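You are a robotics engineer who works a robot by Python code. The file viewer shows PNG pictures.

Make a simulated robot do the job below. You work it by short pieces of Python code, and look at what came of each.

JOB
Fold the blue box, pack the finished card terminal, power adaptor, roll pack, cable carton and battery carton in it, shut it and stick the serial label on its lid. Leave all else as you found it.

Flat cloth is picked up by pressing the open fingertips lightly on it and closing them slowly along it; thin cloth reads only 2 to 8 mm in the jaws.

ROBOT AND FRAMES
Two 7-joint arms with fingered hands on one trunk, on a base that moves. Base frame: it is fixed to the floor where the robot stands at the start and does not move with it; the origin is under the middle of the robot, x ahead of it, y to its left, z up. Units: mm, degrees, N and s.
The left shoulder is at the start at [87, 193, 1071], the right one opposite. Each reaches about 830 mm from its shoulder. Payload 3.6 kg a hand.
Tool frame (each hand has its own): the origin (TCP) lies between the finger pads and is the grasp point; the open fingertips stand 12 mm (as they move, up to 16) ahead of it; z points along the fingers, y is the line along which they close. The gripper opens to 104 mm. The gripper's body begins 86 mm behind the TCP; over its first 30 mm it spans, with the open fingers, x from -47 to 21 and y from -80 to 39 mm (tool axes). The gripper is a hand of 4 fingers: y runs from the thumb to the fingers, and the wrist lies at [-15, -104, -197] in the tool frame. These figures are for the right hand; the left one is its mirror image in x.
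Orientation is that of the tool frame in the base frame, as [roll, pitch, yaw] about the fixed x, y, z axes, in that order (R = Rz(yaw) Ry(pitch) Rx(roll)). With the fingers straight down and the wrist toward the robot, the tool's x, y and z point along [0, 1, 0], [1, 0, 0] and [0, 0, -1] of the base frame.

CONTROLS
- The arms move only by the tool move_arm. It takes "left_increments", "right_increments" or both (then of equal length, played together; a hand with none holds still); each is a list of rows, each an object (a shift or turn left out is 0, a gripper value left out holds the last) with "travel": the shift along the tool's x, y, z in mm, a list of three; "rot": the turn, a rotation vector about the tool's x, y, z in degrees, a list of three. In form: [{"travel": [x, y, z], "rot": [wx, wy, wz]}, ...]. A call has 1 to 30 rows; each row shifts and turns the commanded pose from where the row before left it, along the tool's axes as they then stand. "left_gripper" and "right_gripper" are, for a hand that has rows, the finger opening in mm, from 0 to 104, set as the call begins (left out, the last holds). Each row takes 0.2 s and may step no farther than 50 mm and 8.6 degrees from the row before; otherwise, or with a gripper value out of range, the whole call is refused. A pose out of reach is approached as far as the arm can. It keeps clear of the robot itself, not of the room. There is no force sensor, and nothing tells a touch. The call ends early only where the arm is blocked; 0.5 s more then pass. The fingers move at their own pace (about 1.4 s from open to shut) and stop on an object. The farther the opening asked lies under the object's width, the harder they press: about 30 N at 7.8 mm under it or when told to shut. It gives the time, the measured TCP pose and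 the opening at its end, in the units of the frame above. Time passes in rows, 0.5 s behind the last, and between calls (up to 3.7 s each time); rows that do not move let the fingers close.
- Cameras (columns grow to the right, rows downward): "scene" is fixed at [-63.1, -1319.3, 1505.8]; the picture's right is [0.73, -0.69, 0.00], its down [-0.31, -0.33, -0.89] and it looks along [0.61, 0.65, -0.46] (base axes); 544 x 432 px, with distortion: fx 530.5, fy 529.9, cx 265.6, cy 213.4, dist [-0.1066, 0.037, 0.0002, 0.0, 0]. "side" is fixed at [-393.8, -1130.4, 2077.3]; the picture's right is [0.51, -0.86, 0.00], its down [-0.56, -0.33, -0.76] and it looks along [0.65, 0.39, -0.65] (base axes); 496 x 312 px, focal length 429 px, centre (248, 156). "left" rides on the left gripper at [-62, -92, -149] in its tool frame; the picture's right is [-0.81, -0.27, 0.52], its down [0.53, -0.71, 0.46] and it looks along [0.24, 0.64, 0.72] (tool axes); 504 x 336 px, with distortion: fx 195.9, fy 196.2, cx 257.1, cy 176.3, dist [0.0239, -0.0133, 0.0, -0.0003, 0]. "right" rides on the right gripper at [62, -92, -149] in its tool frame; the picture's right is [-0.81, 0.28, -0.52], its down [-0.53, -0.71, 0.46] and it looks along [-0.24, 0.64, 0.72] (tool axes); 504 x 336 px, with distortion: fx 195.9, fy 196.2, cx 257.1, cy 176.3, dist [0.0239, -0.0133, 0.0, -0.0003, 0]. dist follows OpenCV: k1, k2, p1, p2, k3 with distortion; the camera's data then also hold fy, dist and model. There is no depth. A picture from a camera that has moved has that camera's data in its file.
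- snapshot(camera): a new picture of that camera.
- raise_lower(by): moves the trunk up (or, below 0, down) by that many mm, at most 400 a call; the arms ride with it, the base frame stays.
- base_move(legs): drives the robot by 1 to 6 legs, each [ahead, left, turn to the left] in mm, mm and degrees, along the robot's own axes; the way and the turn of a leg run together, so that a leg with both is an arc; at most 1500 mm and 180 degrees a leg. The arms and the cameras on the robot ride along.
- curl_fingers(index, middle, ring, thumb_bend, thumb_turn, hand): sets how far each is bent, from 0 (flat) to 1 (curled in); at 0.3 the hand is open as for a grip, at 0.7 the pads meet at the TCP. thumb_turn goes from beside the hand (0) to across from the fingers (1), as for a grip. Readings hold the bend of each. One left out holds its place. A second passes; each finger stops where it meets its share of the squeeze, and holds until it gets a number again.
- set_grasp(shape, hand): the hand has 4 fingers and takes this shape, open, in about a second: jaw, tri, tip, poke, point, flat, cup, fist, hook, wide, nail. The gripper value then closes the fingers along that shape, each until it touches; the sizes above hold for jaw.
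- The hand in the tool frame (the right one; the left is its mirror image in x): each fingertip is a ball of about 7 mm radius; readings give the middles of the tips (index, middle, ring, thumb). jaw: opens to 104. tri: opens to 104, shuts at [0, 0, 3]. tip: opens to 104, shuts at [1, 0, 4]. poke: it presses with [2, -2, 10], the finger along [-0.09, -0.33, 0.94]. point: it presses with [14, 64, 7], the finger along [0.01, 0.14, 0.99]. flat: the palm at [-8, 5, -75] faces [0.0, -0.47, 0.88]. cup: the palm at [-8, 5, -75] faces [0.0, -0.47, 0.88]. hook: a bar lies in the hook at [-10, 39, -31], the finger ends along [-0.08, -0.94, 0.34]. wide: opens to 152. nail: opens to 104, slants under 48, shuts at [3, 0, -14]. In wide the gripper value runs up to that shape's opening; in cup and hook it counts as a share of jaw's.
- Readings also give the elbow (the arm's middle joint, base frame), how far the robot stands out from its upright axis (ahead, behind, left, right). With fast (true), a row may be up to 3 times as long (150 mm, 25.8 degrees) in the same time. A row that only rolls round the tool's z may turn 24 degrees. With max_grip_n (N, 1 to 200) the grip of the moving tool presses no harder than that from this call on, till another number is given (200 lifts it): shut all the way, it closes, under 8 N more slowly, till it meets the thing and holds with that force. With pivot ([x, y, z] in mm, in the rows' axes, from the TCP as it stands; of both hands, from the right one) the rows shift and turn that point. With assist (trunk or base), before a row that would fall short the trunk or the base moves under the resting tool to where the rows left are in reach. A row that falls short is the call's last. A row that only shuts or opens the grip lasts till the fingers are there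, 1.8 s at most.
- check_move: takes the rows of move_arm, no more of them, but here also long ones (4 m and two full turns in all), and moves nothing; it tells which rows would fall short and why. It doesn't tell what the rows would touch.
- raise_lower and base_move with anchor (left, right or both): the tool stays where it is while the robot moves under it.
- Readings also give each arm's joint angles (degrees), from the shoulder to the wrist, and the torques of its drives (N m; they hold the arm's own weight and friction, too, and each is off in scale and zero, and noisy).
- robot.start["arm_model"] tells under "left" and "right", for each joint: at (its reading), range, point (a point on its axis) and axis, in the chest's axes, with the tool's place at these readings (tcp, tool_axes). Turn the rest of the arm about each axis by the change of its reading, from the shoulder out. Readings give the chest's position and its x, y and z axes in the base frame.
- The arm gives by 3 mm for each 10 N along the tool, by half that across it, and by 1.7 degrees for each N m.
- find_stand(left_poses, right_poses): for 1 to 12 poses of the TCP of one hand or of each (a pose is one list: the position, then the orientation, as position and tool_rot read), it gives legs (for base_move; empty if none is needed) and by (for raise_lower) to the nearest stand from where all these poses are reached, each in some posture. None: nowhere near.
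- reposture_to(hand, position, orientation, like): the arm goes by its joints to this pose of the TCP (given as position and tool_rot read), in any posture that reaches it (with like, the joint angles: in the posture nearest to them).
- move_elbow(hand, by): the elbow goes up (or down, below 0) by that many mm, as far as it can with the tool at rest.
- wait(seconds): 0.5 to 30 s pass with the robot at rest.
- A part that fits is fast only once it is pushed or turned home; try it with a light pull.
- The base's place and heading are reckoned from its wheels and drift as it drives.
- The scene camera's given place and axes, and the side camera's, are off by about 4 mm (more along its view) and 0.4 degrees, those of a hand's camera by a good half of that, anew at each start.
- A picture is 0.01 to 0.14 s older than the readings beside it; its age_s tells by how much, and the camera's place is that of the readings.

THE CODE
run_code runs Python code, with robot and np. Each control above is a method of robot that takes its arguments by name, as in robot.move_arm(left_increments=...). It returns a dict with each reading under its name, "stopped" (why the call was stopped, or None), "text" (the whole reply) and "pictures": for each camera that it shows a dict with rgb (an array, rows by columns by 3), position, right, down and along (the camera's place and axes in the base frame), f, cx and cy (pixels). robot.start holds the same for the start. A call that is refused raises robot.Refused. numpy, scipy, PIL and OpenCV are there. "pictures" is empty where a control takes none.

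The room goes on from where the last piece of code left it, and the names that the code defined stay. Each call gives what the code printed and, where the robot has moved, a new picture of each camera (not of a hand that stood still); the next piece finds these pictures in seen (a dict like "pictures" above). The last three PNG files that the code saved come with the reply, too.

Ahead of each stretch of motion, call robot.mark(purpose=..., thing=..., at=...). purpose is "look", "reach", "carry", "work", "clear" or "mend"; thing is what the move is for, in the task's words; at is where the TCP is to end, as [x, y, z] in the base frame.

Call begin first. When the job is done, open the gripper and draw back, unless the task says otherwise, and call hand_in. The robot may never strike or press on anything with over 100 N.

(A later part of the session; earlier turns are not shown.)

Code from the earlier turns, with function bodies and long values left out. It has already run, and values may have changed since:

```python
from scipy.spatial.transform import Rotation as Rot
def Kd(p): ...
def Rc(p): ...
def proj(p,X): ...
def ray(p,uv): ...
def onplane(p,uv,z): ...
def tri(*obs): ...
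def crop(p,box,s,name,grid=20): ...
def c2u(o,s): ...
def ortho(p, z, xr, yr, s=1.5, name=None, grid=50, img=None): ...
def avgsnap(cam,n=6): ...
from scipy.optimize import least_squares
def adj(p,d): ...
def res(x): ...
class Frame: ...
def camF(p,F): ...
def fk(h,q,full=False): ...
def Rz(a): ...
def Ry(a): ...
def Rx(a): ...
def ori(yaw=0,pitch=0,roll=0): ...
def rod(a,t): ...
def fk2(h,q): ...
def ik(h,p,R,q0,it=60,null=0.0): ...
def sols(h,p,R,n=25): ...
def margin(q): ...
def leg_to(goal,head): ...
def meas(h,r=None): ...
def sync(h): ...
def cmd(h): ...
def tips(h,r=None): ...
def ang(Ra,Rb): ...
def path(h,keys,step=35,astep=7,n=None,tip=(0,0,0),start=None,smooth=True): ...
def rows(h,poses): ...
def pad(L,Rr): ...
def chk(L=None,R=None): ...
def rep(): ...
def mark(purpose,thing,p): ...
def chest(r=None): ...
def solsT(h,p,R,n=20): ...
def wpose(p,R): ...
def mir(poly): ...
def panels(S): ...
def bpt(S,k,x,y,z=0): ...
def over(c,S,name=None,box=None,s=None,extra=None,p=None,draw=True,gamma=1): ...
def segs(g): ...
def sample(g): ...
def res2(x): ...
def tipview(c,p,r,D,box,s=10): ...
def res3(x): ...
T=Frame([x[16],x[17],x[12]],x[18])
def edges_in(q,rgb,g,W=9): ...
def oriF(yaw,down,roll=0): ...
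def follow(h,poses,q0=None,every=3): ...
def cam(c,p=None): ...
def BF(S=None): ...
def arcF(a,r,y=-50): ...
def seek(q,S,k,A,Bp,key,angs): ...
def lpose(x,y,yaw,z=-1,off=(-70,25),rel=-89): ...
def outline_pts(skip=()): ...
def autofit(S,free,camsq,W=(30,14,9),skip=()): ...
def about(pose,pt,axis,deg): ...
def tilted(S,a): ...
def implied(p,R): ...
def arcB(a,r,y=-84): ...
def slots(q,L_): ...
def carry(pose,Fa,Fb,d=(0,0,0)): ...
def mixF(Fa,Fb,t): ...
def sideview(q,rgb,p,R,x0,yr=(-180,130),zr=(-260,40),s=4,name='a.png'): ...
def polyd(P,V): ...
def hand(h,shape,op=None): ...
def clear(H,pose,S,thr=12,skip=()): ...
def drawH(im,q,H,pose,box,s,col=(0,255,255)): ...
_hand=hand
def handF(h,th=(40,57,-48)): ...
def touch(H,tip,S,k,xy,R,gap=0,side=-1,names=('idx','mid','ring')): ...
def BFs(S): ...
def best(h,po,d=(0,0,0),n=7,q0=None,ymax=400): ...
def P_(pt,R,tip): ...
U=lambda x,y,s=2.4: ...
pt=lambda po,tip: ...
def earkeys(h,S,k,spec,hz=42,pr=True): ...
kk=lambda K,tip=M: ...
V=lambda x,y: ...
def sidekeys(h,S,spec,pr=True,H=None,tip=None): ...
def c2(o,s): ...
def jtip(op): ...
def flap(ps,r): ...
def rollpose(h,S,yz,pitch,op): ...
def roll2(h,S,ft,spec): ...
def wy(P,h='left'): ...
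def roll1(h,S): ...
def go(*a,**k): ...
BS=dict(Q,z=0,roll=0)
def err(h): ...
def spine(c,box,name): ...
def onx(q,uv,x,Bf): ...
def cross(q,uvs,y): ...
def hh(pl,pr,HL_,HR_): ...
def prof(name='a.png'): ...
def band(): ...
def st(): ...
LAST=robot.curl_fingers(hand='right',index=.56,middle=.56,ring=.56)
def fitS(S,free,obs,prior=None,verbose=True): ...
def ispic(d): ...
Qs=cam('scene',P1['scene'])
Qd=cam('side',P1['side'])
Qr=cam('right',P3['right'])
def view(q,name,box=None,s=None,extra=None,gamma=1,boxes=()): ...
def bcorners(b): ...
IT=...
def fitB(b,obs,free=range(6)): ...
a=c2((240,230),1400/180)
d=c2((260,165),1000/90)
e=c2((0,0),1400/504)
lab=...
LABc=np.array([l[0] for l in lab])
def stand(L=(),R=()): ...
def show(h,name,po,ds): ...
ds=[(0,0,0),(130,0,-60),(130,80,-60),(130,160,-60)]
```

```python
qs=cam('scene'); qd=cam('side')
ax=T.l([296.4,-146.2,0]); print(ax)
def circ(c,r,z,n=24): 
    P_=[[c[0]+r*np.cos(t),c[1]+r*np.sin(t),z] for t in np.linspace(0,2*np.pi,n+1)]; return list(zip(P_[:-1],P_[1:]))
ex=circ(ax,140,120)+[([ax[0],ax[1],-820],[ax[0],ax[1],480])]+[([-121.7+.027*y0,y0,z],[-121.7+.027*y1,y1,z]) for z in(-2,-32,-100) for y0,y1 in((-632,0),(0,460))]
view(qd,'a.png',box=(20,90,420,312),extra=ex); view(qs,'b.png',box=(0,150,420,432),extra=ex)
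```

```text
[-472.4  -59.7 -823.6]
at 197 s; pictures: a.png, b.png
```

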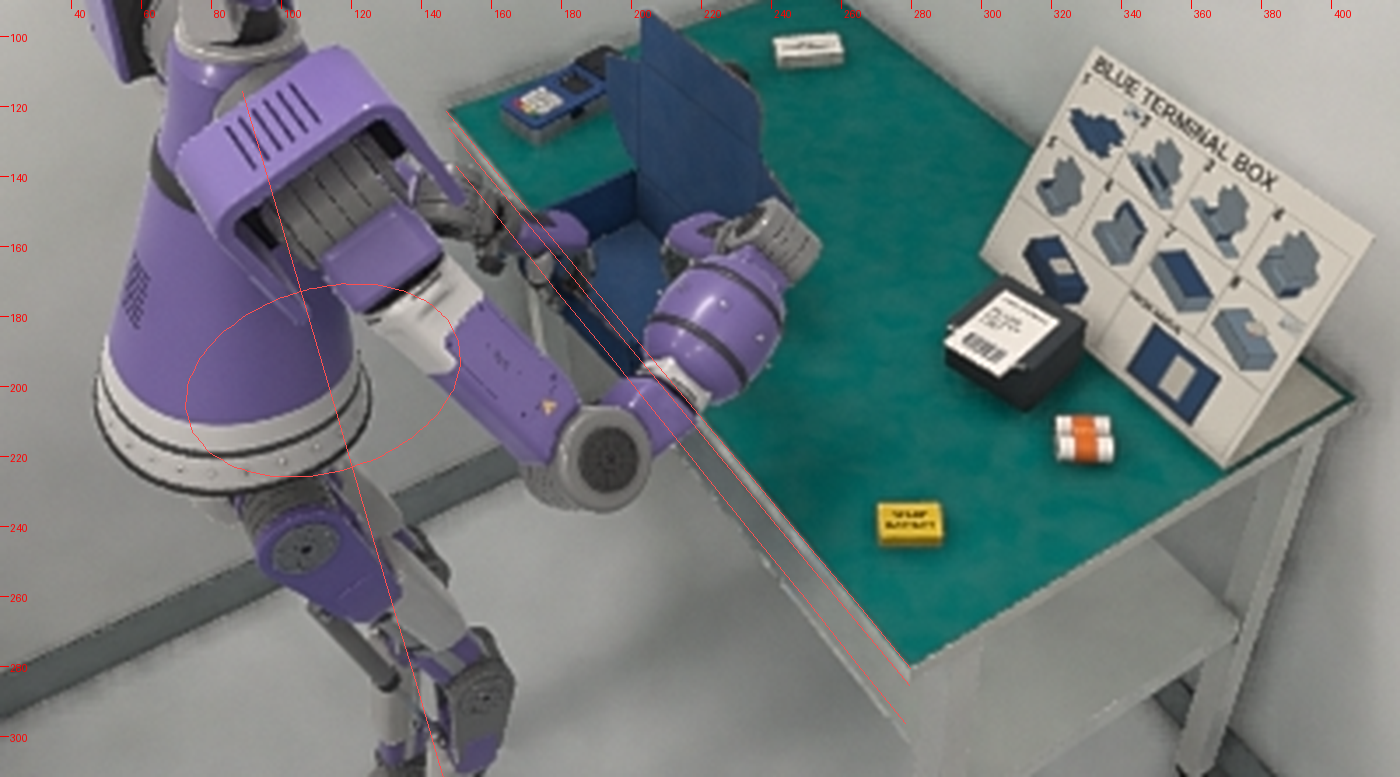

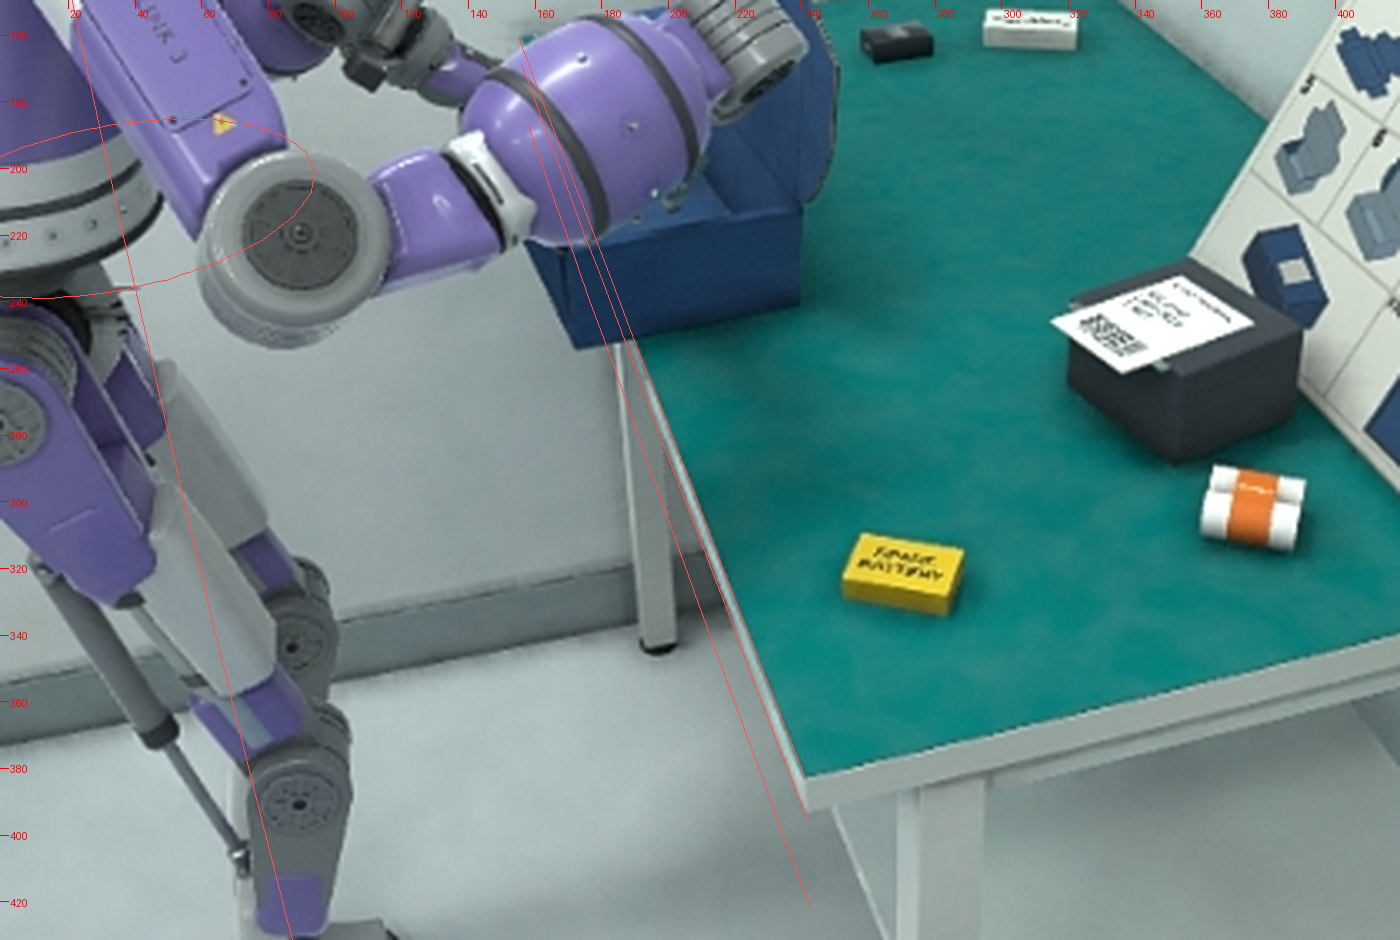

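```python
a=c2((0,150),1400/420); d=c2((20,90),3.5)
def pl(q,u1,u2): n=np.cross(ray(q,u1)[0],ray(q,u2)[0]); return n,n@q['position']
n1,d1=pl(qs,a(835,812),a(885,938)); n2,d2=pl(qd,d(720,500),d(880,705))
for y in(-500,-200,0): print('shelf edge',np.round(np.linalg.solve([n1,n2,[0,1,0]],[d1,d2,y])))
print('knee',tri((qs,a(300,805)),(qd,d(483,688))))
for D in [(140,40,-80),(140,40,-140),(160,40,-100),(170,20,-80)]:
    print(D); D=[D]
    show('left','term',(np.array([46,372.6,16]),ori(103.7,0,12)),D)
    show('left','term-',(np.array([46,372.6,16]),ori(103.7,0,-12)),D)
    show('left','adap',(np.array([246,284,12]),ori(3,0)),D)
    for r_ in(20,-20): show('left',f'cable {r_}',(np.array([391,275,12]),ori(-27.5,2,r_)),D)
    for r_ in(20,-20): show('right',f'roll56 {r_}',(np.array([192,-518,14]),ori(56,0,r_)),D)
    show('right','batt56',(np.array([-35,-500,8]),ori(56,0)),D)
print(np.round(ori(103.7,0,12),2))
```

```text
shelf edge [ -25. -500. -401.]
shelf edge [ -17. -200. -392.]
shelf edge [ -11.    0. -385.]
knee (array([-423.4, -176. , -369.8]), [5.2, 5.2])
(140, 40, -80)
  term (140, 40, -80) (0, [34, 4, 16, 89, -46, -115, 64], [-168, 197, 126])
  term- (140, 40, -80) (17, [22, -6, 22, 109, -45, -96, 72], [-229, 148, 100])
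  adap (140, 40, -80) (66, [62, 47, -63, 75, 46, -49, 36], [-129, 381, 267])
  cable 20 (140, 40, -80) None
  cable -20 (140, 40, -80) None
  roll56 20 (140, 40, -80) None
  roll56 -20 (140, 40, -80) (41, [55, 53, -41, 43, 104, -56, -98], [-165, -456, 273])
  batt56 (140, 40, -80) (40, [-9, 59, 19, 82, 98, -75, -80], [-347, -489, 248])
(140, 40, -140)
  term (140, 40, -140) (0, [40, -3, 24, 95, -60, -115, 50], [-137, 164, 84])
  term- (140, 40, -140) (6, [25, 1, 17, 115, -43, -109, 69], [-212, 182, 45])
  adap (140, 40, -140) (59, [67, 51, -63, 81, 50, -56, 36], [-129, 395, 234])
  cable 20 (140, 40, -140) None
  cable -20 (140, 40, -140) None
  roll56 20 (140, 40, -140) None
  roll56 -20 (140, 40, -140) (51, [57, 59, -41, 53, 101, -60, -88], [-181, -475, 236])
  batt56 (140, 40, -140) (33, [-11, 60, 29, 89, 98, -82, -73], [-352, -493, 198])
(160, 40, -100)
  term (160, 40, -100) (0, [33, 0, 21, 97, -53, -115, 57], [-152, 176, 103])
  term- (160, 40, -100) (15, [20, -5, 21, 115, -44, -100, 69], [-220, 152, 77])
  adap (160, 40, -100) (61, [61, 52, -63, 83, 45, -52, 40], [-124, 400, 258])
  cable 20 (160, 40, -100) None
  cable -20 (160, 40, -100) None
  roll56 20 (160, 40, -100) None
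  roll56 -20 (160, 40, -100) (53, [50, 60, -41, 55, 106, -54, -92], [-177, -478, 264])
  batt56 (160, 40, -100) (37, [-16, 58, 29, 88, 97, -78, -77], [-348, -486, 229])
(170, 20, -80)
  term (170, 20, -80) (0, [29, 5, 19, 95, -45, -115, 61], [-161, 185, 116])
  term- (170, 20, -80) (18, [18, -5, 26, 114, -42, -95, 69], [-219, 132, 95])
  adap (170, 20, -80) (62, [59, 54, -64, 82, 46, -47, 38], [-125, 386, 276])
  cable 20 (170, 20, -80) None
  cable -20 (170, 20, -80) None
  roll56 20 (170, 20, -80) None
  roll56 -20 (170, 20, -80) (59, [40, 58, -28, 61, 97, -54, -88], [-183, -493, 259])
  batt56 (170, 20, -80) (40, [-19, 55, 28, 92, 96, -75, -77], [-352, -499, 241])
[[-0.9 -0.2 -0.2]
 [-0.2  1.  -0.1]
 [ 0.2  0.  -1. ]]
at 197 s; pictures: none, as the robot has not moved
```

```python
s=robot.start; print(s['chest position'],s['chest axes'],s['trunk travel left (down, up)'])
for r_ in (0,20,-20):
    print(r_,np.round(ori(-27.5,2,r_)[:,2],2)); stand(L=[(np.array([391,275,12]),ori(-27.5,2,r_))])
stand(L=[(np.array([391,275,12]),ori(62.5,0,-18))])
```

```text
[70.8, -0.1, 1082.2] [[0.8266, 0.0, -0.5628], [0.0, 1.0, 0.0], [0.5628, 0.0, 0.8266]] [-300.0, 236.0]
0 [ 0. -0. -1.]
legs: [[225.0, 150.0, 0.0]]
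by: -200.0
20 [ 0.2  0.3 -0.9]
legs: [[225.0, 150.0, 0.0]]
by: -100.0
-20 [-0.1 -0.3 -0.9]
legs: [[225.0, 150.0, 0.0], [0.0, 0.0, -15.0]]
by: -200.0
legs: [[225.0, 0.0, 0.0]]
by: -200.0
at 197 s; pictures: scene, left, side
```

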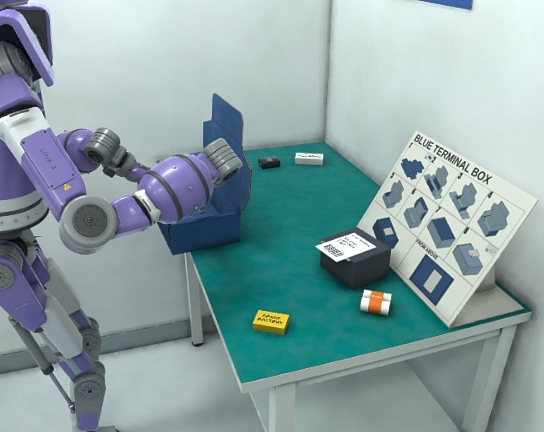

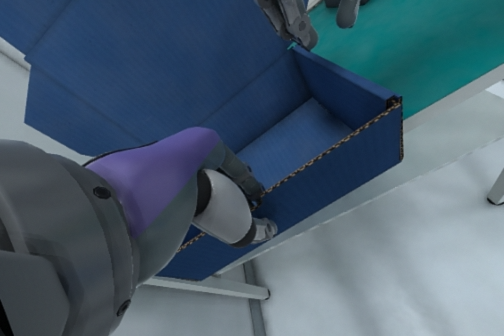

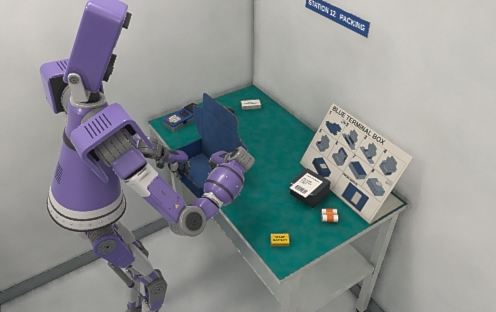

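```python
def chestm(ax,ay,hd,down):
    t=down/225.; f=np.interp(t,[0,1],[-8,70.8]); z=1306.6-down-823.64; tilt=np.interp(t,[0,1],[9.9,34.25])
    return np.array([ax,ay,0])+Rz(hd)@[f,0,0]+[0,0,z],Rz(hd)@Ry(tilt)
print(np.round(chestm(-472.4,-59.7,-.2,0)[1],2),np.round(chest()[1],2))
SEED=[[40,30,-20,100,70,-80,-40],[60,50,-50,110,80,-60,-40],[10,40,0,110,80,-80,-40],[70,70,-70,120,80,-40,-40],[-20,30,10,100,40,-80,0],[50,45,-40,80,100,-80,-90],[0,60,-20,120,30,-60,20],[20,25,-60,120,-15,-85,65],[25,0,20,105,-45,-96,72]]
def best2(h,po,C,ymax=425):
    pc,Rch=C; out=[]
    for q in SEED:
        q,e=ik(h,Rch.T@(po[0]-pc),Rch.T@po[1],np.array(q,float)); el=Rch@fk2(h,q)[2][3]+pc
        if e<1e-3 and el[1]<ymax: out.append((round(float(margin(q))),np.round(q).astype(int).tolist(),np.round(el).astype(int).tolist()))
    return max(out) if out else None
A=np.array
for (ax_,ay_,bx,by) in [(-320,-20,100,-40),(-300,-30,110,-45)]:
  for down in (0,70,140):
    C=chestm(ax_,ay_,0,down); print('stand',ax_,ay_,'down',down)
    for h,n,po in [('left','term',(A([46,372.6,16]),ori(103.7,0,-12))),('left','term pl',(A([bx+17,by,18]),ori(0,0,-12))),('left','adap',(A([246,284,12]),ori(3,0))),('left','adap pl',(A([bx-30,by+60,12]),ori(-90,0))),
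      ('left','cable',(A([391,275,12]),ori(-27.5,2,18))),('left','cable62',(A([391,275,12]),ori(62.5,0,-18))),('left','cable pl',(A([bx+40,by+40,45]),ori(-90,2,18))),('right','roll',(A([192,-518,14]),ori(56,0,-15))),('right','roll pl',(A([bx-30,by-62,16]),ori(90,0,-15))),('right','batt',(A([-35,-500,8]),ori(56,0)))]:
        print('   ',n,best2(h,po,C))
```

```text
[[ 1.   0.   0.2]
 [-0.   1.  -0. ]
 [-0.2  0.   1. ]] [[ 1.   0.   0.2]
 [-0.   1.  -0. ]
 [-0.2  0.   1. ]]
stand -320 -20 down 0
    term (24, [13, 1, 14, 99, -37, -90, 89], [-262, 186, 170])
    term pl (42, [37, 19, -60, 95, 6, -65, 67], [-156, 251, 217])
    adap (63, [54, 41, -62, 65, 41, -39, 35], [-122, 359, 310])
    adap pl (58, [61, 35, -83, 86, 88, -45, -52], [-95, 328, 310])
    cable None
    cable62 None
    cable pl (57, [63, 34, -82, 87, 77, -35, -52], [-84, 322, 319])
    roll None
    roll pl (45, [59, 46, -87, 99, 73, -32, -48], [-127, -418, 326])
    batt (53, [-5, 62, 0, 71, 109, -62, -93], [-319, -487, 329])
stand -320 -20 down 70
    term (18, [22, -5, 20, 115, -42, -97, 73], [-231, 154, 99])
    term pl (33, [48, 22, -60, 111, 9, -79, 69], [-120, 268, 158])
    adap (60, [63, 52, -60, 84, 41, -50, 41], [-121, 401, 268])
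    adap pl (42, [70, 41, -77, 102, 82, -53, -39], [-81, 357, 256])
    cable None
    cable62 (19, [79, 10, -34, 21, 1, -51, 86], [-1, 210, 278])
    cable pl (41, [77, 40, -82, 103, 71, -42, -37], [-61, 351, 279])
    roll (46, [61, 60, -51, 48, 115, -56, -96], [-150, -472, 294])
    roll pl (29, [71, 53, -84, 115, 68, -39, -36], [-113, -445, 285])
    batt (42, [-24, 68, 25, 86, 114, -62, -86], [-336, -506, 310])
stand -320 -20 down 140
    term (5, [32, -3, 20, 128, -44, -110, 63], [-194, 168, 28])
    term pl (21, [61, 23, -60, 123, 15, -93, 72], [-73, 272, 104])
    adap (46, [61, 53, -38, 98, 41, -67, 35], [-123, 410, 183])
    adap pl (29, [79, 45, -71, 115, 82, -61, -29], [-61, 375, 203])
    cable (53, [90, 36, -64, 55, 60, -44, -15], [-13, 334, 231])
    cable62 (41, [80, 23, -39, 56, 9, -74, 87], [-7, 276, 182])
    cable pl (30, [83, 43, -70, 114, 70, -54, -31], [-46, 364, 211])
    roll (54, [59, 69, -33, 66, 107, -61, -83], [-171, -499, 243])
    roll pl (17, [76, 57, -71, 127, 69, -51, -30], [-106, -460, 221])
    batt (37, [-22, 59, 47, 97, 105, -78, -76], [-351, -491, 222])
stand -300 -30 down 0
    term (24, [10, 1, 16, 103, -35, -90, 87], [-259, 177, 168])
    term pl (44, [36, 21, -60, 98, 5, -66, 68], [-142, 249, 216])
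    adap (69, [52, 46, -62, 71, 39, -39, 38], [-119, 367, 313])
    adap pl (56, [60, 37, -83, 88, 88, -45, -51], [-81, 326, 311])
    cable None
    cable62 None
    cable pl (54, [63, 36, -83, 90, 75, -35, -50], [-70, 321, 320])
    roll (24, [59, 49, -67, 26, 132, -54, -114], [-110, -440, 341])
    roll pl (43, [58, 46, -86, 101, 69, -32, -44], [-111, -429, 323])
    batt (52, [-14, 63, 5, 77, 110, -59, -92], [-320, -501, 338])
stand -300 -30 down 70
    term (18, [19, -5, 22, 118, -40, -97, 72], [-227, 147, 96])
    term pl (31, [47, 24, -60, 113, 9, -80, 70], [-106, 265, 156])
    adap (55, [61, 56, -60, 89, 41, -50, 43], [-118, 406, 274])
    adap pl (39, [69, 43, -77, 105, 82, -52, -38], [-67, 355, 257])
    cable (35, [79, 29, -67, 37, 68, -34, -28], [-7, 289, 282])
    cable62 (39, [70, 17, -34, 41, 2, -60, 86], [-9, 237, 241])
    cable pl (39, [76, 42, -82, 105, 70, -41, -36], [-47, 349, 280])
    roll (56, [45, 59, -26, 58, 100, -59, -89], [-162, -484, 268])
    roll pl (27, [70, 53, -84, 117, 65, -39, -33], [-95, -455, 282])
    batt (42, [-10, 105, -37, 91, 6, 38, 47], [-215, -528, 453])
stand -300 -30 down 140
    term (5, [30, -2, 22, 131, -41, -110, 62], [-189, 162, 26])
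    term pl (19, [60, 24, -60, 125, 14, -94, 72], [-59, 267, 102])
    adap (42, [57, 57, -36, 102, 42, -66, 36], [-122, 414, 191])
    adap pl (26, [79, 47, -71, 118, 81, -60, -28], [-47, 372, 204])
    cable (60, [88, 41, -64, 62, 58, -45, -12], [-10, 347, 229])
    cable62 (38, [76, 27, -38, 65, 11, -77, 88], [-4, 287, 171])
    cable pl (27, [82, 44, -70, 117, 69, -54, -30], [-31, 361, 212])
    roll (55, [50, 74, -29, 74, 109, -57, -81], [-175, -518, 252])
    roll pl (15, [76, 57, -72, 129, 66, -51, -27], [-87, -470, 220])
    batt (38, [-27, 56, 51, 101, 105, -77, -76], [-352, -494, 224])
at 197 s; pictures: none, as the robot has not moved
```

```python
r=robot.snapshot(camera='left'); print(r.get('left_opening'),r.get('left_fingertips'))
pl,Rl=cmd('left'); pr,Rr=cmd('right')
PL=[(pl,Rl)]*2+path('left',[(pl+[190,-3,0.5],Rl)],n=9)
# ease in and out
tt=np.linspace(0,1,10)[1:]; tt=tt*tt*(3-2*tt)*.6+tt*.4
PL=[(pl,Rl)]*2+[(pl+A([190,-3,.5])*t,Rl) for t in tt]
PR=path('right',[(pr+[0,-90,35],ori(82,9,-3)),(A([-47,-560,190]),ori(56,0,-15))],step=42,n=11)
print([round(float(np.linalg.norm(PR[i+1][0]-PR[i][0]))) for i in range(10)])
chk(L=PL,R=PR); follow('right',PR,every=4); follow('left',PL,every=5)
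```

```text
None None
[36, 35, 35, 35, 35, 36, 36, 37, 37, 37]
check: every row is in reach
    0 [ -93. -211.  134.] [28, 38, -18, 102, 85, -82, -62] [-359. -441.  249.] 
    4 [ -89. -347.  169.] [19, 55, -4, 104, 92, -77, -63] [-408. -510.  304.] 
    8 [ -65. -488.  187.] [15, 63, 5, 90, 94, -74, -71] [-423. -535.  344.] 
    10 [ -47. -560.  190.] [21, 64, 3, 78, 92, -73, -76] [-410. -538.  354.] 
    0 [-176.  -36.   52.] [5, 16, -47, 125, -23, -84, 49] [-466.  197.  174.] 
    5 [-95. -38.  52.] [15, 12, -42, 114, -15, -81, 44] [-408.  175.  174.] 
    10 [ 14. -39.  52.] [31, 8, -38, 93, -7, -74, 41] [-325.  152.  197.]
at 197 s; pictures: scene, side
```

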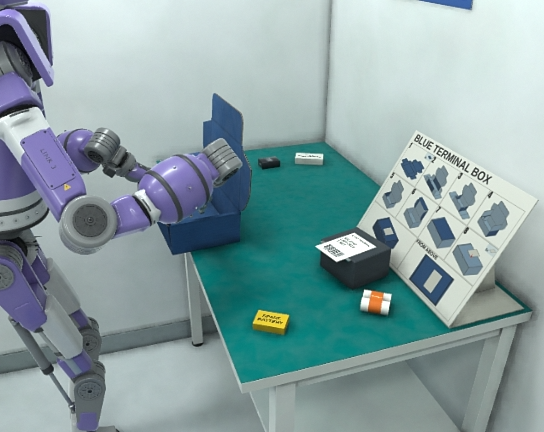

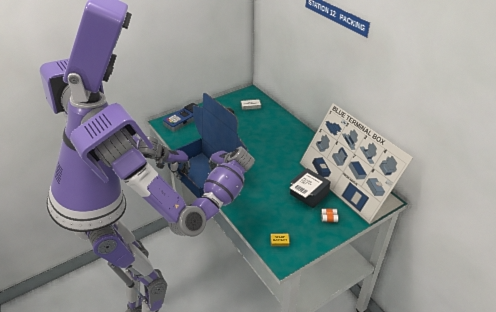

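```python
mark('carry','blue box',PL[-1][0])
go(L=PL,R=PR,lg=0,rg=88)
BS.update(x=BS['x']+188,y=-41)
over('left',BS,'a.png',gamma=.8); over('right',BS,'b.png',gamma=.8)
```

```text
t 199.3 stopped: None
  left T [ 12.9 -39.4  53.7] err [-0.8  0.1  1.2] 0.4 q [34, 11, -44, 93, -3, -74, 47] elb [-313.  173.  206.] open 0.2
     tips [[18.0, -45.8, 48.9], [17.5, -29.5, 51.5], [15.2, -13.2, 54.6], [5.3, -40.6, 49.9]]
  right T [ -45.5 -556.5  188.5] err [ 1.5  3.5 -1.5] 0.4 q [22, 60, 8, 78, 86, -78, -75] elb [-402. -527.  334.] open 87.7
     tips [[-21.2, -511.8, 182.9], [-6.8, -520.1, 187.9], [5.6, -529.8, 195.5], [-74.3, -600.1, 185.8]]
at 199 s; pictures: scene, right, left, side, a.png, b.png
```

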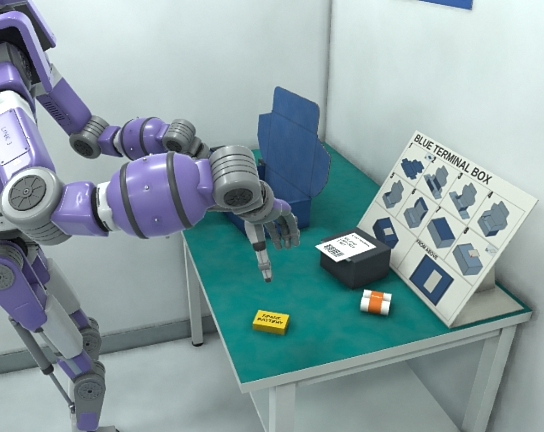

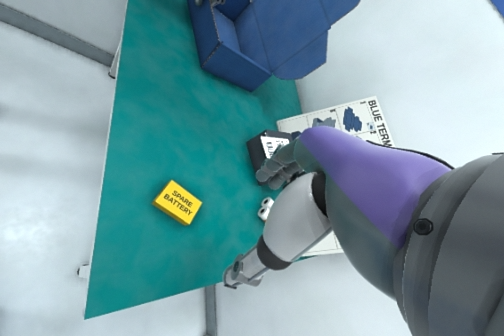

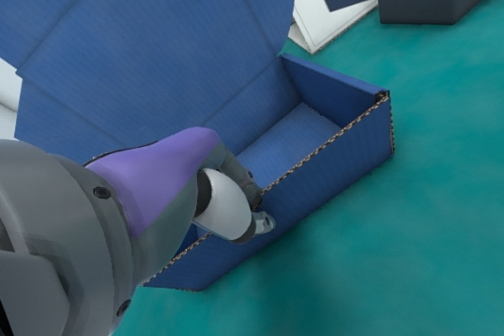

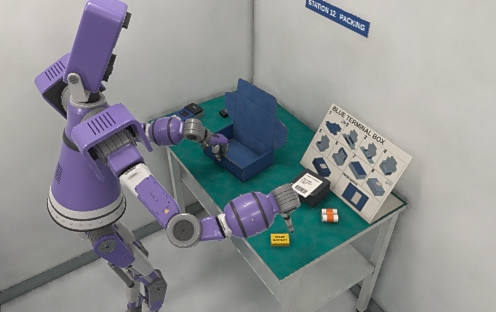

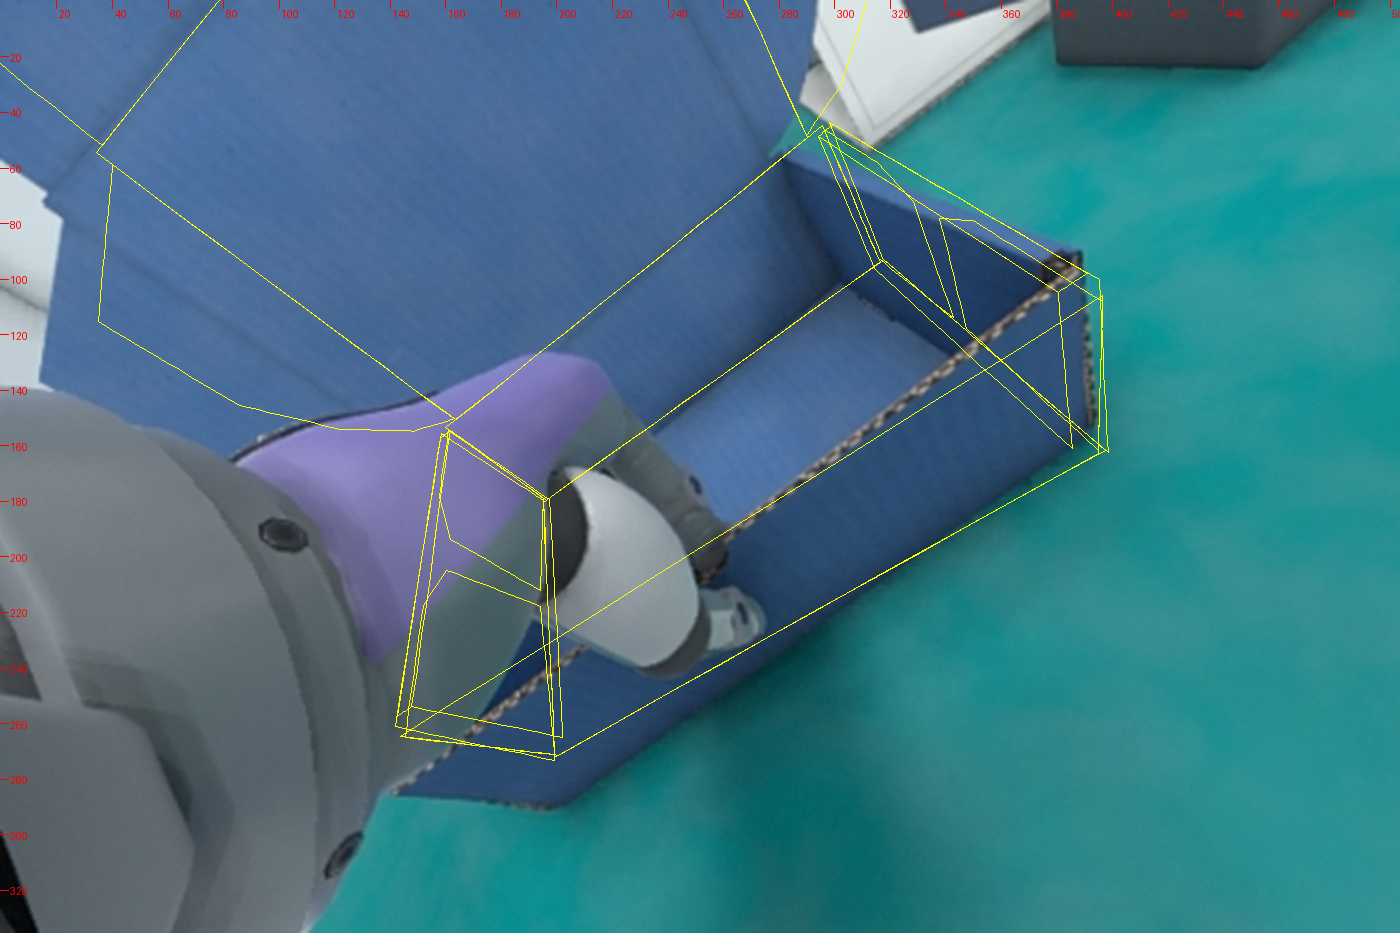

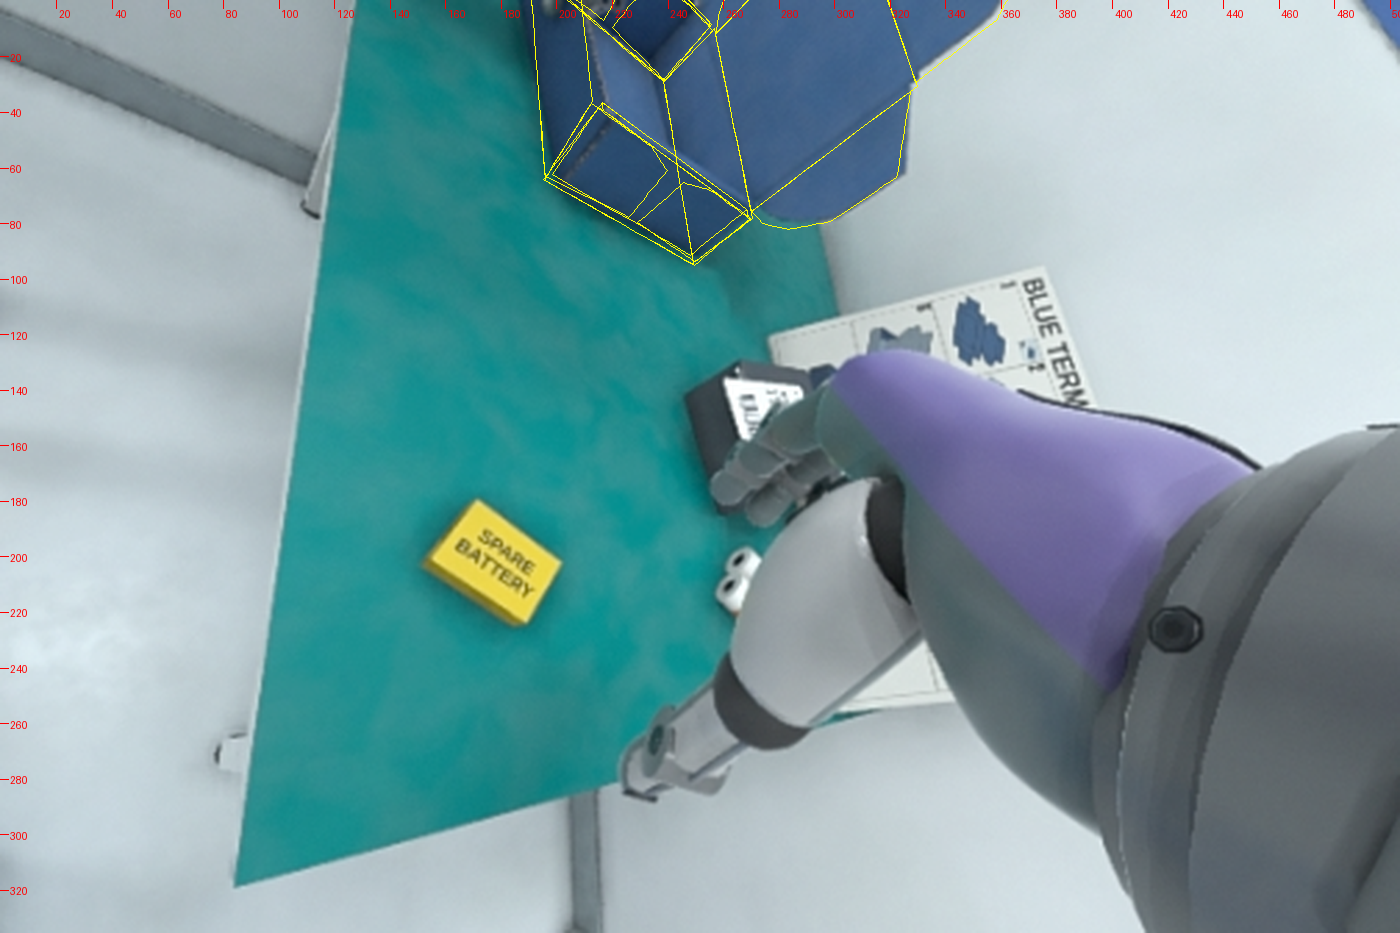

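```python
ql=cam('left'); qr=cam('right'); qs=cam('scene'); qd=cam('side')
obs=[(ql,'F',(-167,-130.5,-1),e(1076,268)),(ql,'base',(-88.5,-135,-2),e(1096,432)),(ql,'base',(-88.5,133,-2),e(560,810)),(ql,'base',(86.5,-124.5,0),e(842,288)),(ql,'lid',(335.5,122,0),e(47,200)),(ql,'F',(-167,130.5,-1),e(392,794)),(ql,'pR',(84,-222,-2),e(780,155))]
BS=fitS(BS,['x','y','yaw','F','B'],obs); B=BFs(BS)
REG={'qs':qs,'qd':qd,'ql':ql,'qr':qr}
over('scene',BS,'a.png',box=(200,70,420,260)); over('side',BS,'b.png',box=(190,65,350,210)); view(qr,'c.png',box=(130,110,330,250),boxes=[IT['batt'],IT['roll']],extra=list(zip(LABc,np.roll(LABc,1,0))))
```

```text
{'x': 98.1, 'y': -32.5, 'yaw': 7.5, 'F': 87.4, 'B': 84.7} res [0.3, 2.0, 0.4, 0.9, 2.0, -0.1, -2.2, -1.4, 0.2, 0.8, 2.0, -1.0, -1.2, 0.3]
at 199 s; pictures: a.png, b.png, c.png
```

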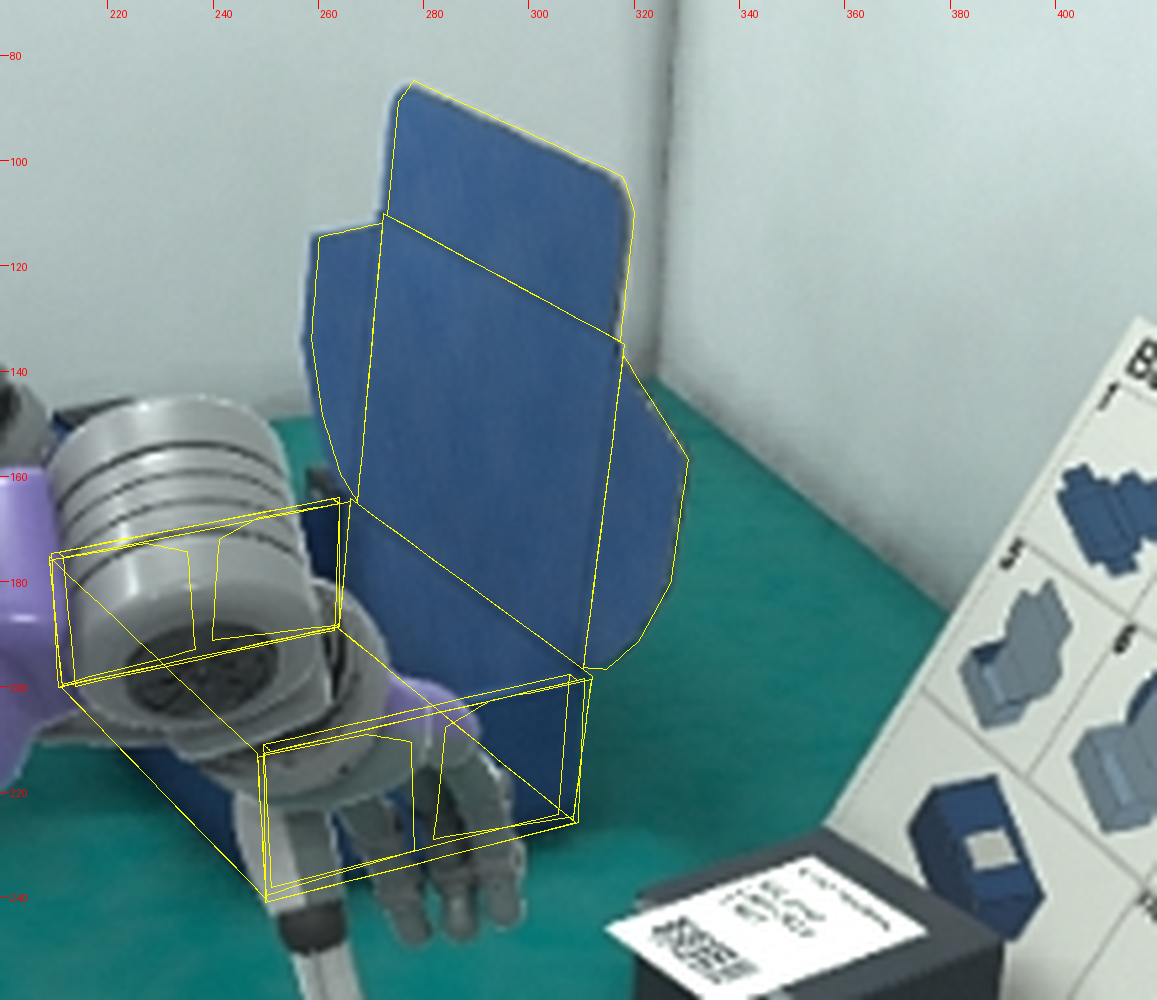

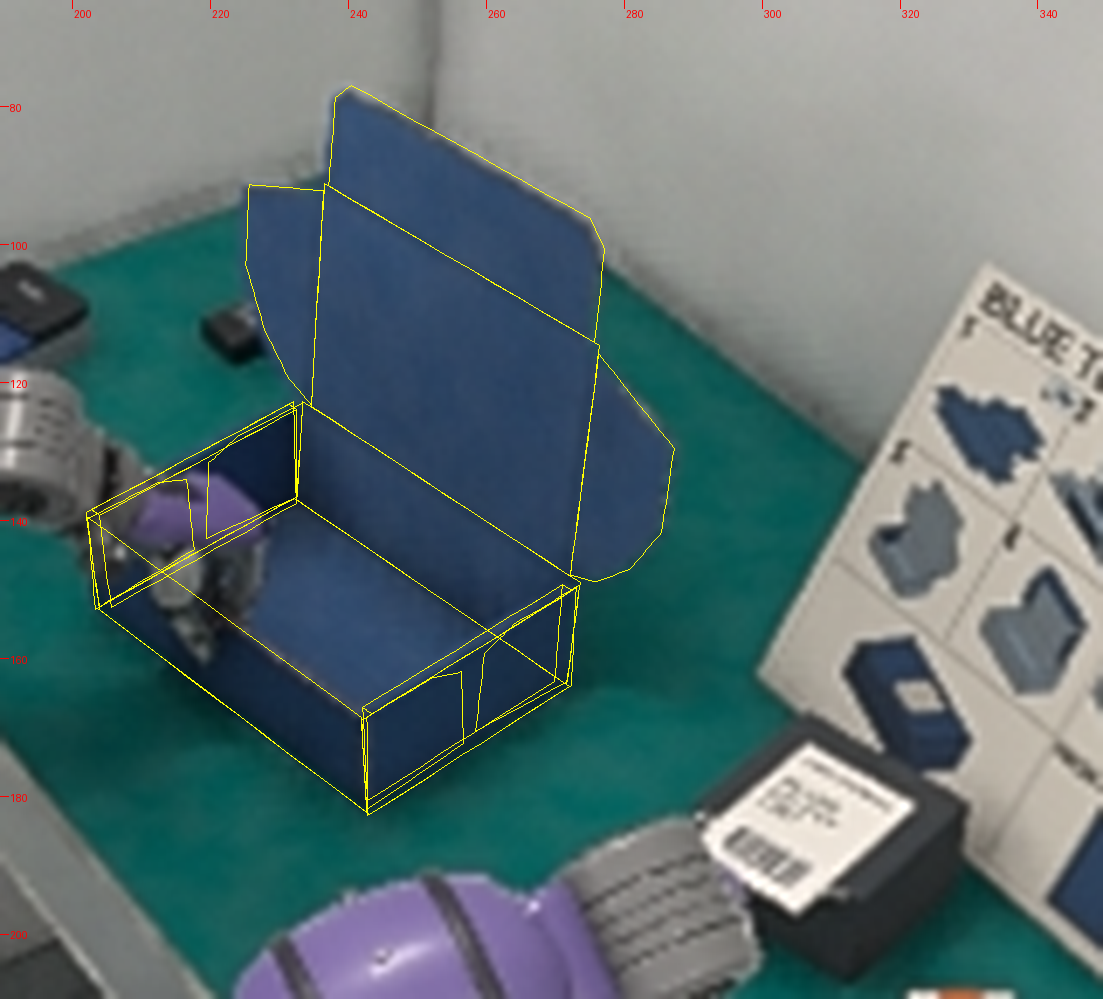

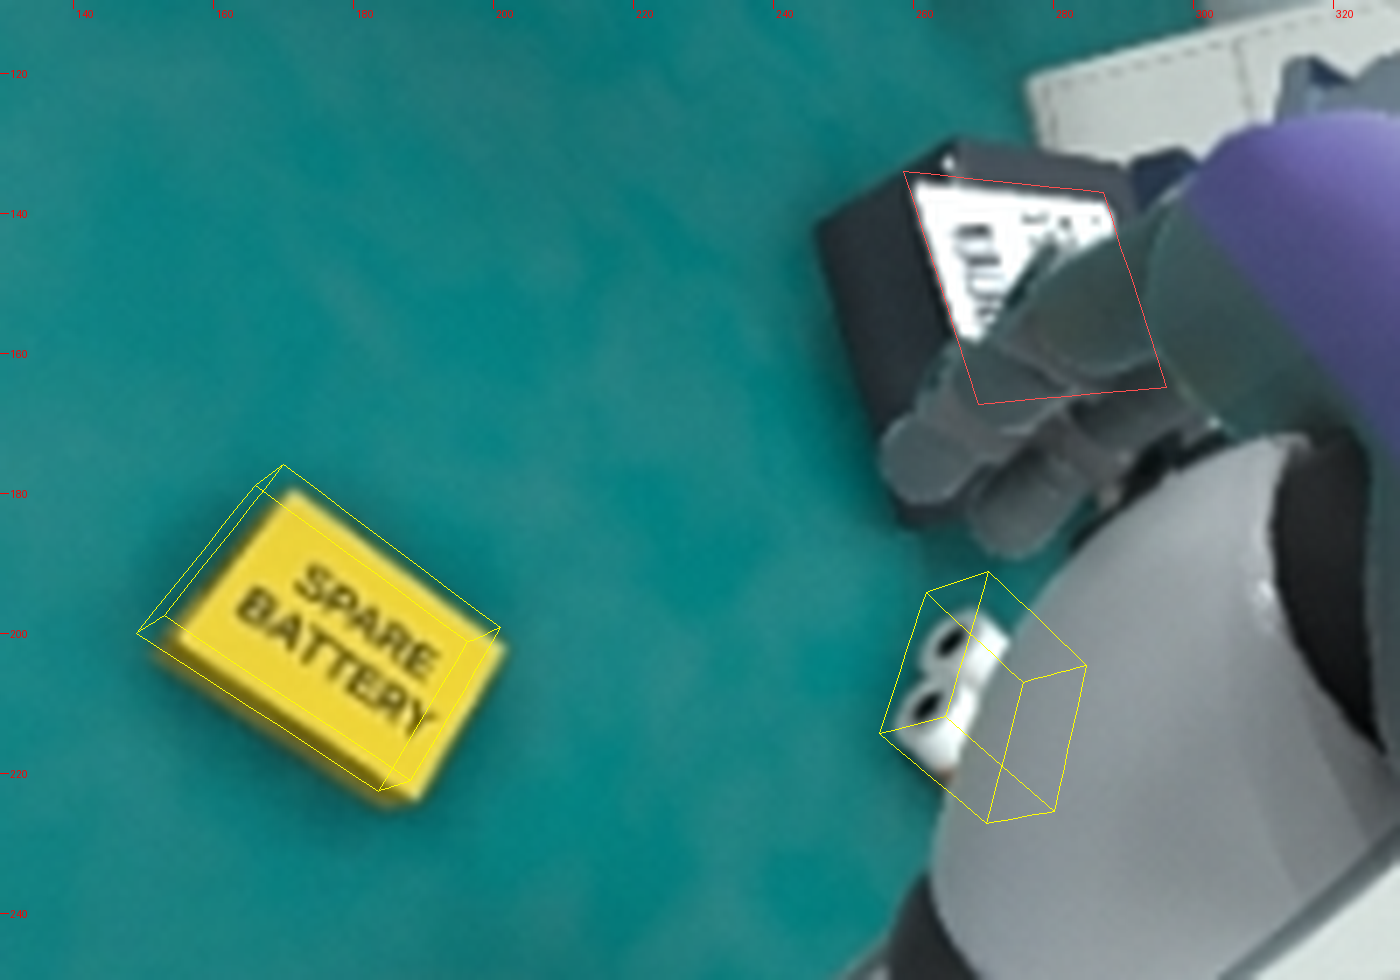

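```python
def FI(k): b=IT[k]; return Frame([b[0],b[1],0],b[2])
Ft=FI('term'); a=c2((160,135),1400/180)
def onface(q,uv,F,ax,val):
    o=F.l(q['position']); v=ray(q,uv)[0]@F.R; return o+v*(val-o[ax])/v[ax]
for uv in((311,225),(363,213),(311,250),(363,240),(470,165),(470,185),(583,135)): print(np.round(onface(Qs,a(*uv),Ft,1,-41.2)))
G=(Ft.w([15,0,16]),ori(103.7,0,-10))
print(best2('left',G,chest()))
pl,Rl=cmd('left')
HOV=(Ft.w([-10,-15,125]),ori(103.7,0,-10))
PL=path('left',[(pl+[0,0,30],Rl),(pl+[-2,10,62],ori(6,2)),(A([-5,150,140]),ori(50,0,-5)),HOV],step=42,astep=7.5)
print(len(PL)); q=follow('left',PL,every=3); chk(L=PL)
for i,po in enumerate(PL[:8]): print(i,np.round(po[0]),clear(_hand('left','jaw',min(104,30+25*i)),po,BS,15))
PD=path('left',[G],start=HOV); q=follow('left',PD,q0=q,every=2)
PP=(B.w([17,0,18]),ori(BS['yaw'],0,-10)); print(best2('left',PP,chest()))
```

```text
[-39. -41.  23.]
[-14. -41.  22.]
[-40. -41.  11.]
[-15. -41.  10.]
[ 39. -41.  33.]
[ 38. -41.  24.]
[ 95. -41.  35.]
(36, [50, 15, -3, 42, -25, -79, 104], [-240, 211, 271])
16
    0 [ 13. -39.  92.] [36, 11, -43, 98, -2, -82, 46] [-301.  170.  213.] 
    3 [  4.  23. 131.] [35, 12, -36, 106, -7, -97, 56] [-306.  179.  211.] 
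    6 [ -4. 117. 139.] [31, 16, -25, 110, -10, -104, 64] [-324.  204.  207.] 
    9 [ -2. 200. 140.] [30, 16, -15, 107, -15, -107, 71] [-328.  211.  207.] 
    12 [ 13. 279. 136.] [34, 14, -5, 95, -22, -106, 78] [-307.  206.  216.] 
    15 [ 40. 356. 125.] [45, 13, 3, 74, -29, -101, 89] [-262.  204.  248.] 
check: every row is in reach
0 [ 13. -39.  92.] ['thumb-F 8@-173,7']
1 [ 11. -24. 117.] []
2 [  8.  -3. 125.] []
3 [  4.  23. 131.] []
4 [  1.  54. 135.] []
5 [ -2.  86. 138.] []
6 [ -4. 117. 139.] []
7 [ -5. 147. 140.] []
    0 [ 45. 361.  98.] [45, 13, 4, 68, -30, -96, 92] [-261.  201.  248.] 
    2 [ 55. 371.  43.] [47, 12, 5, 53, -31, -85, 97] [-251.  200.  257.] 
    3 [ 60. 376.  16.] [51, 13, 4, 42, -32, -78, 101] [-239.  201.  269.] 
(33, [54, 10, -56, 58, 16, -52, 58], [-231, 162, 268])
at 199 s; pictures: scene, side
```

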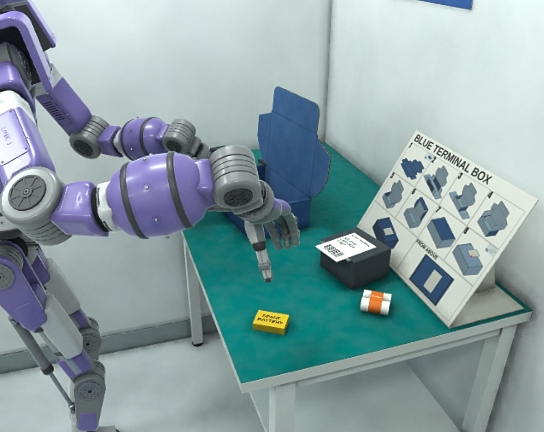

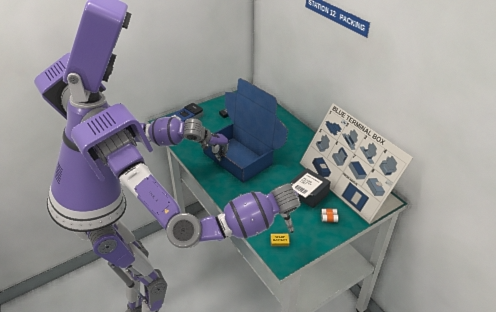

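```python
mark('reach','card terminal',G[0])
HOV=(Ft.w([0,-8,105]),ori(103.7,0,-10))
PL=[(pl,Rl)]*2+path('left',[(pl+[0,0,30],Rl),(pl+[-2,10,64],ori(6,2)),(A([-5,150,135]),ori(50,0,-5)),(Ft.w([-12,-30,122]),ori(97,0,-10)),HOV],step=42,astep=7.8)
go(L=PL,lg=114,max_grip_n=200)
ql=cam('left'); view(ql,'a.png',boxes=[IT['term'],IT['adap'],IT['cable']]); over('side',BS,'b.png',box=(140,65,350,210))
```

```text
t 205.1 stopped: None
  left T [ 48.  365.4 107.3] err [0.3 0.5 2.3] 0.6 q [46, 20, -5, 68, -19, -100, 97] elb [-259.  234.  260.] open 113.8
     tips [[38.6, 427.3, 108.5], [21.9, 424.7, 103.8], [5.8, 420.4, 104.3], [63.6, 303.2, 108.7]]
  right T [ -45.6 -556.4  188.8] err [ 1.4  3.6 -1.2] 0.3 q [22, 60, 8, 78, 86, -78, -75] elb [-402. -527.  334.] open 87.7
     tips [[-21.3, -511.8, 183.1], [-7.0, -520.1, 188.1], [5.4, -529.7, 195.8], [-74.5, -600.1, 186.2]]
at 205 s; pictures: scene, left, side, a.png, b.png
```

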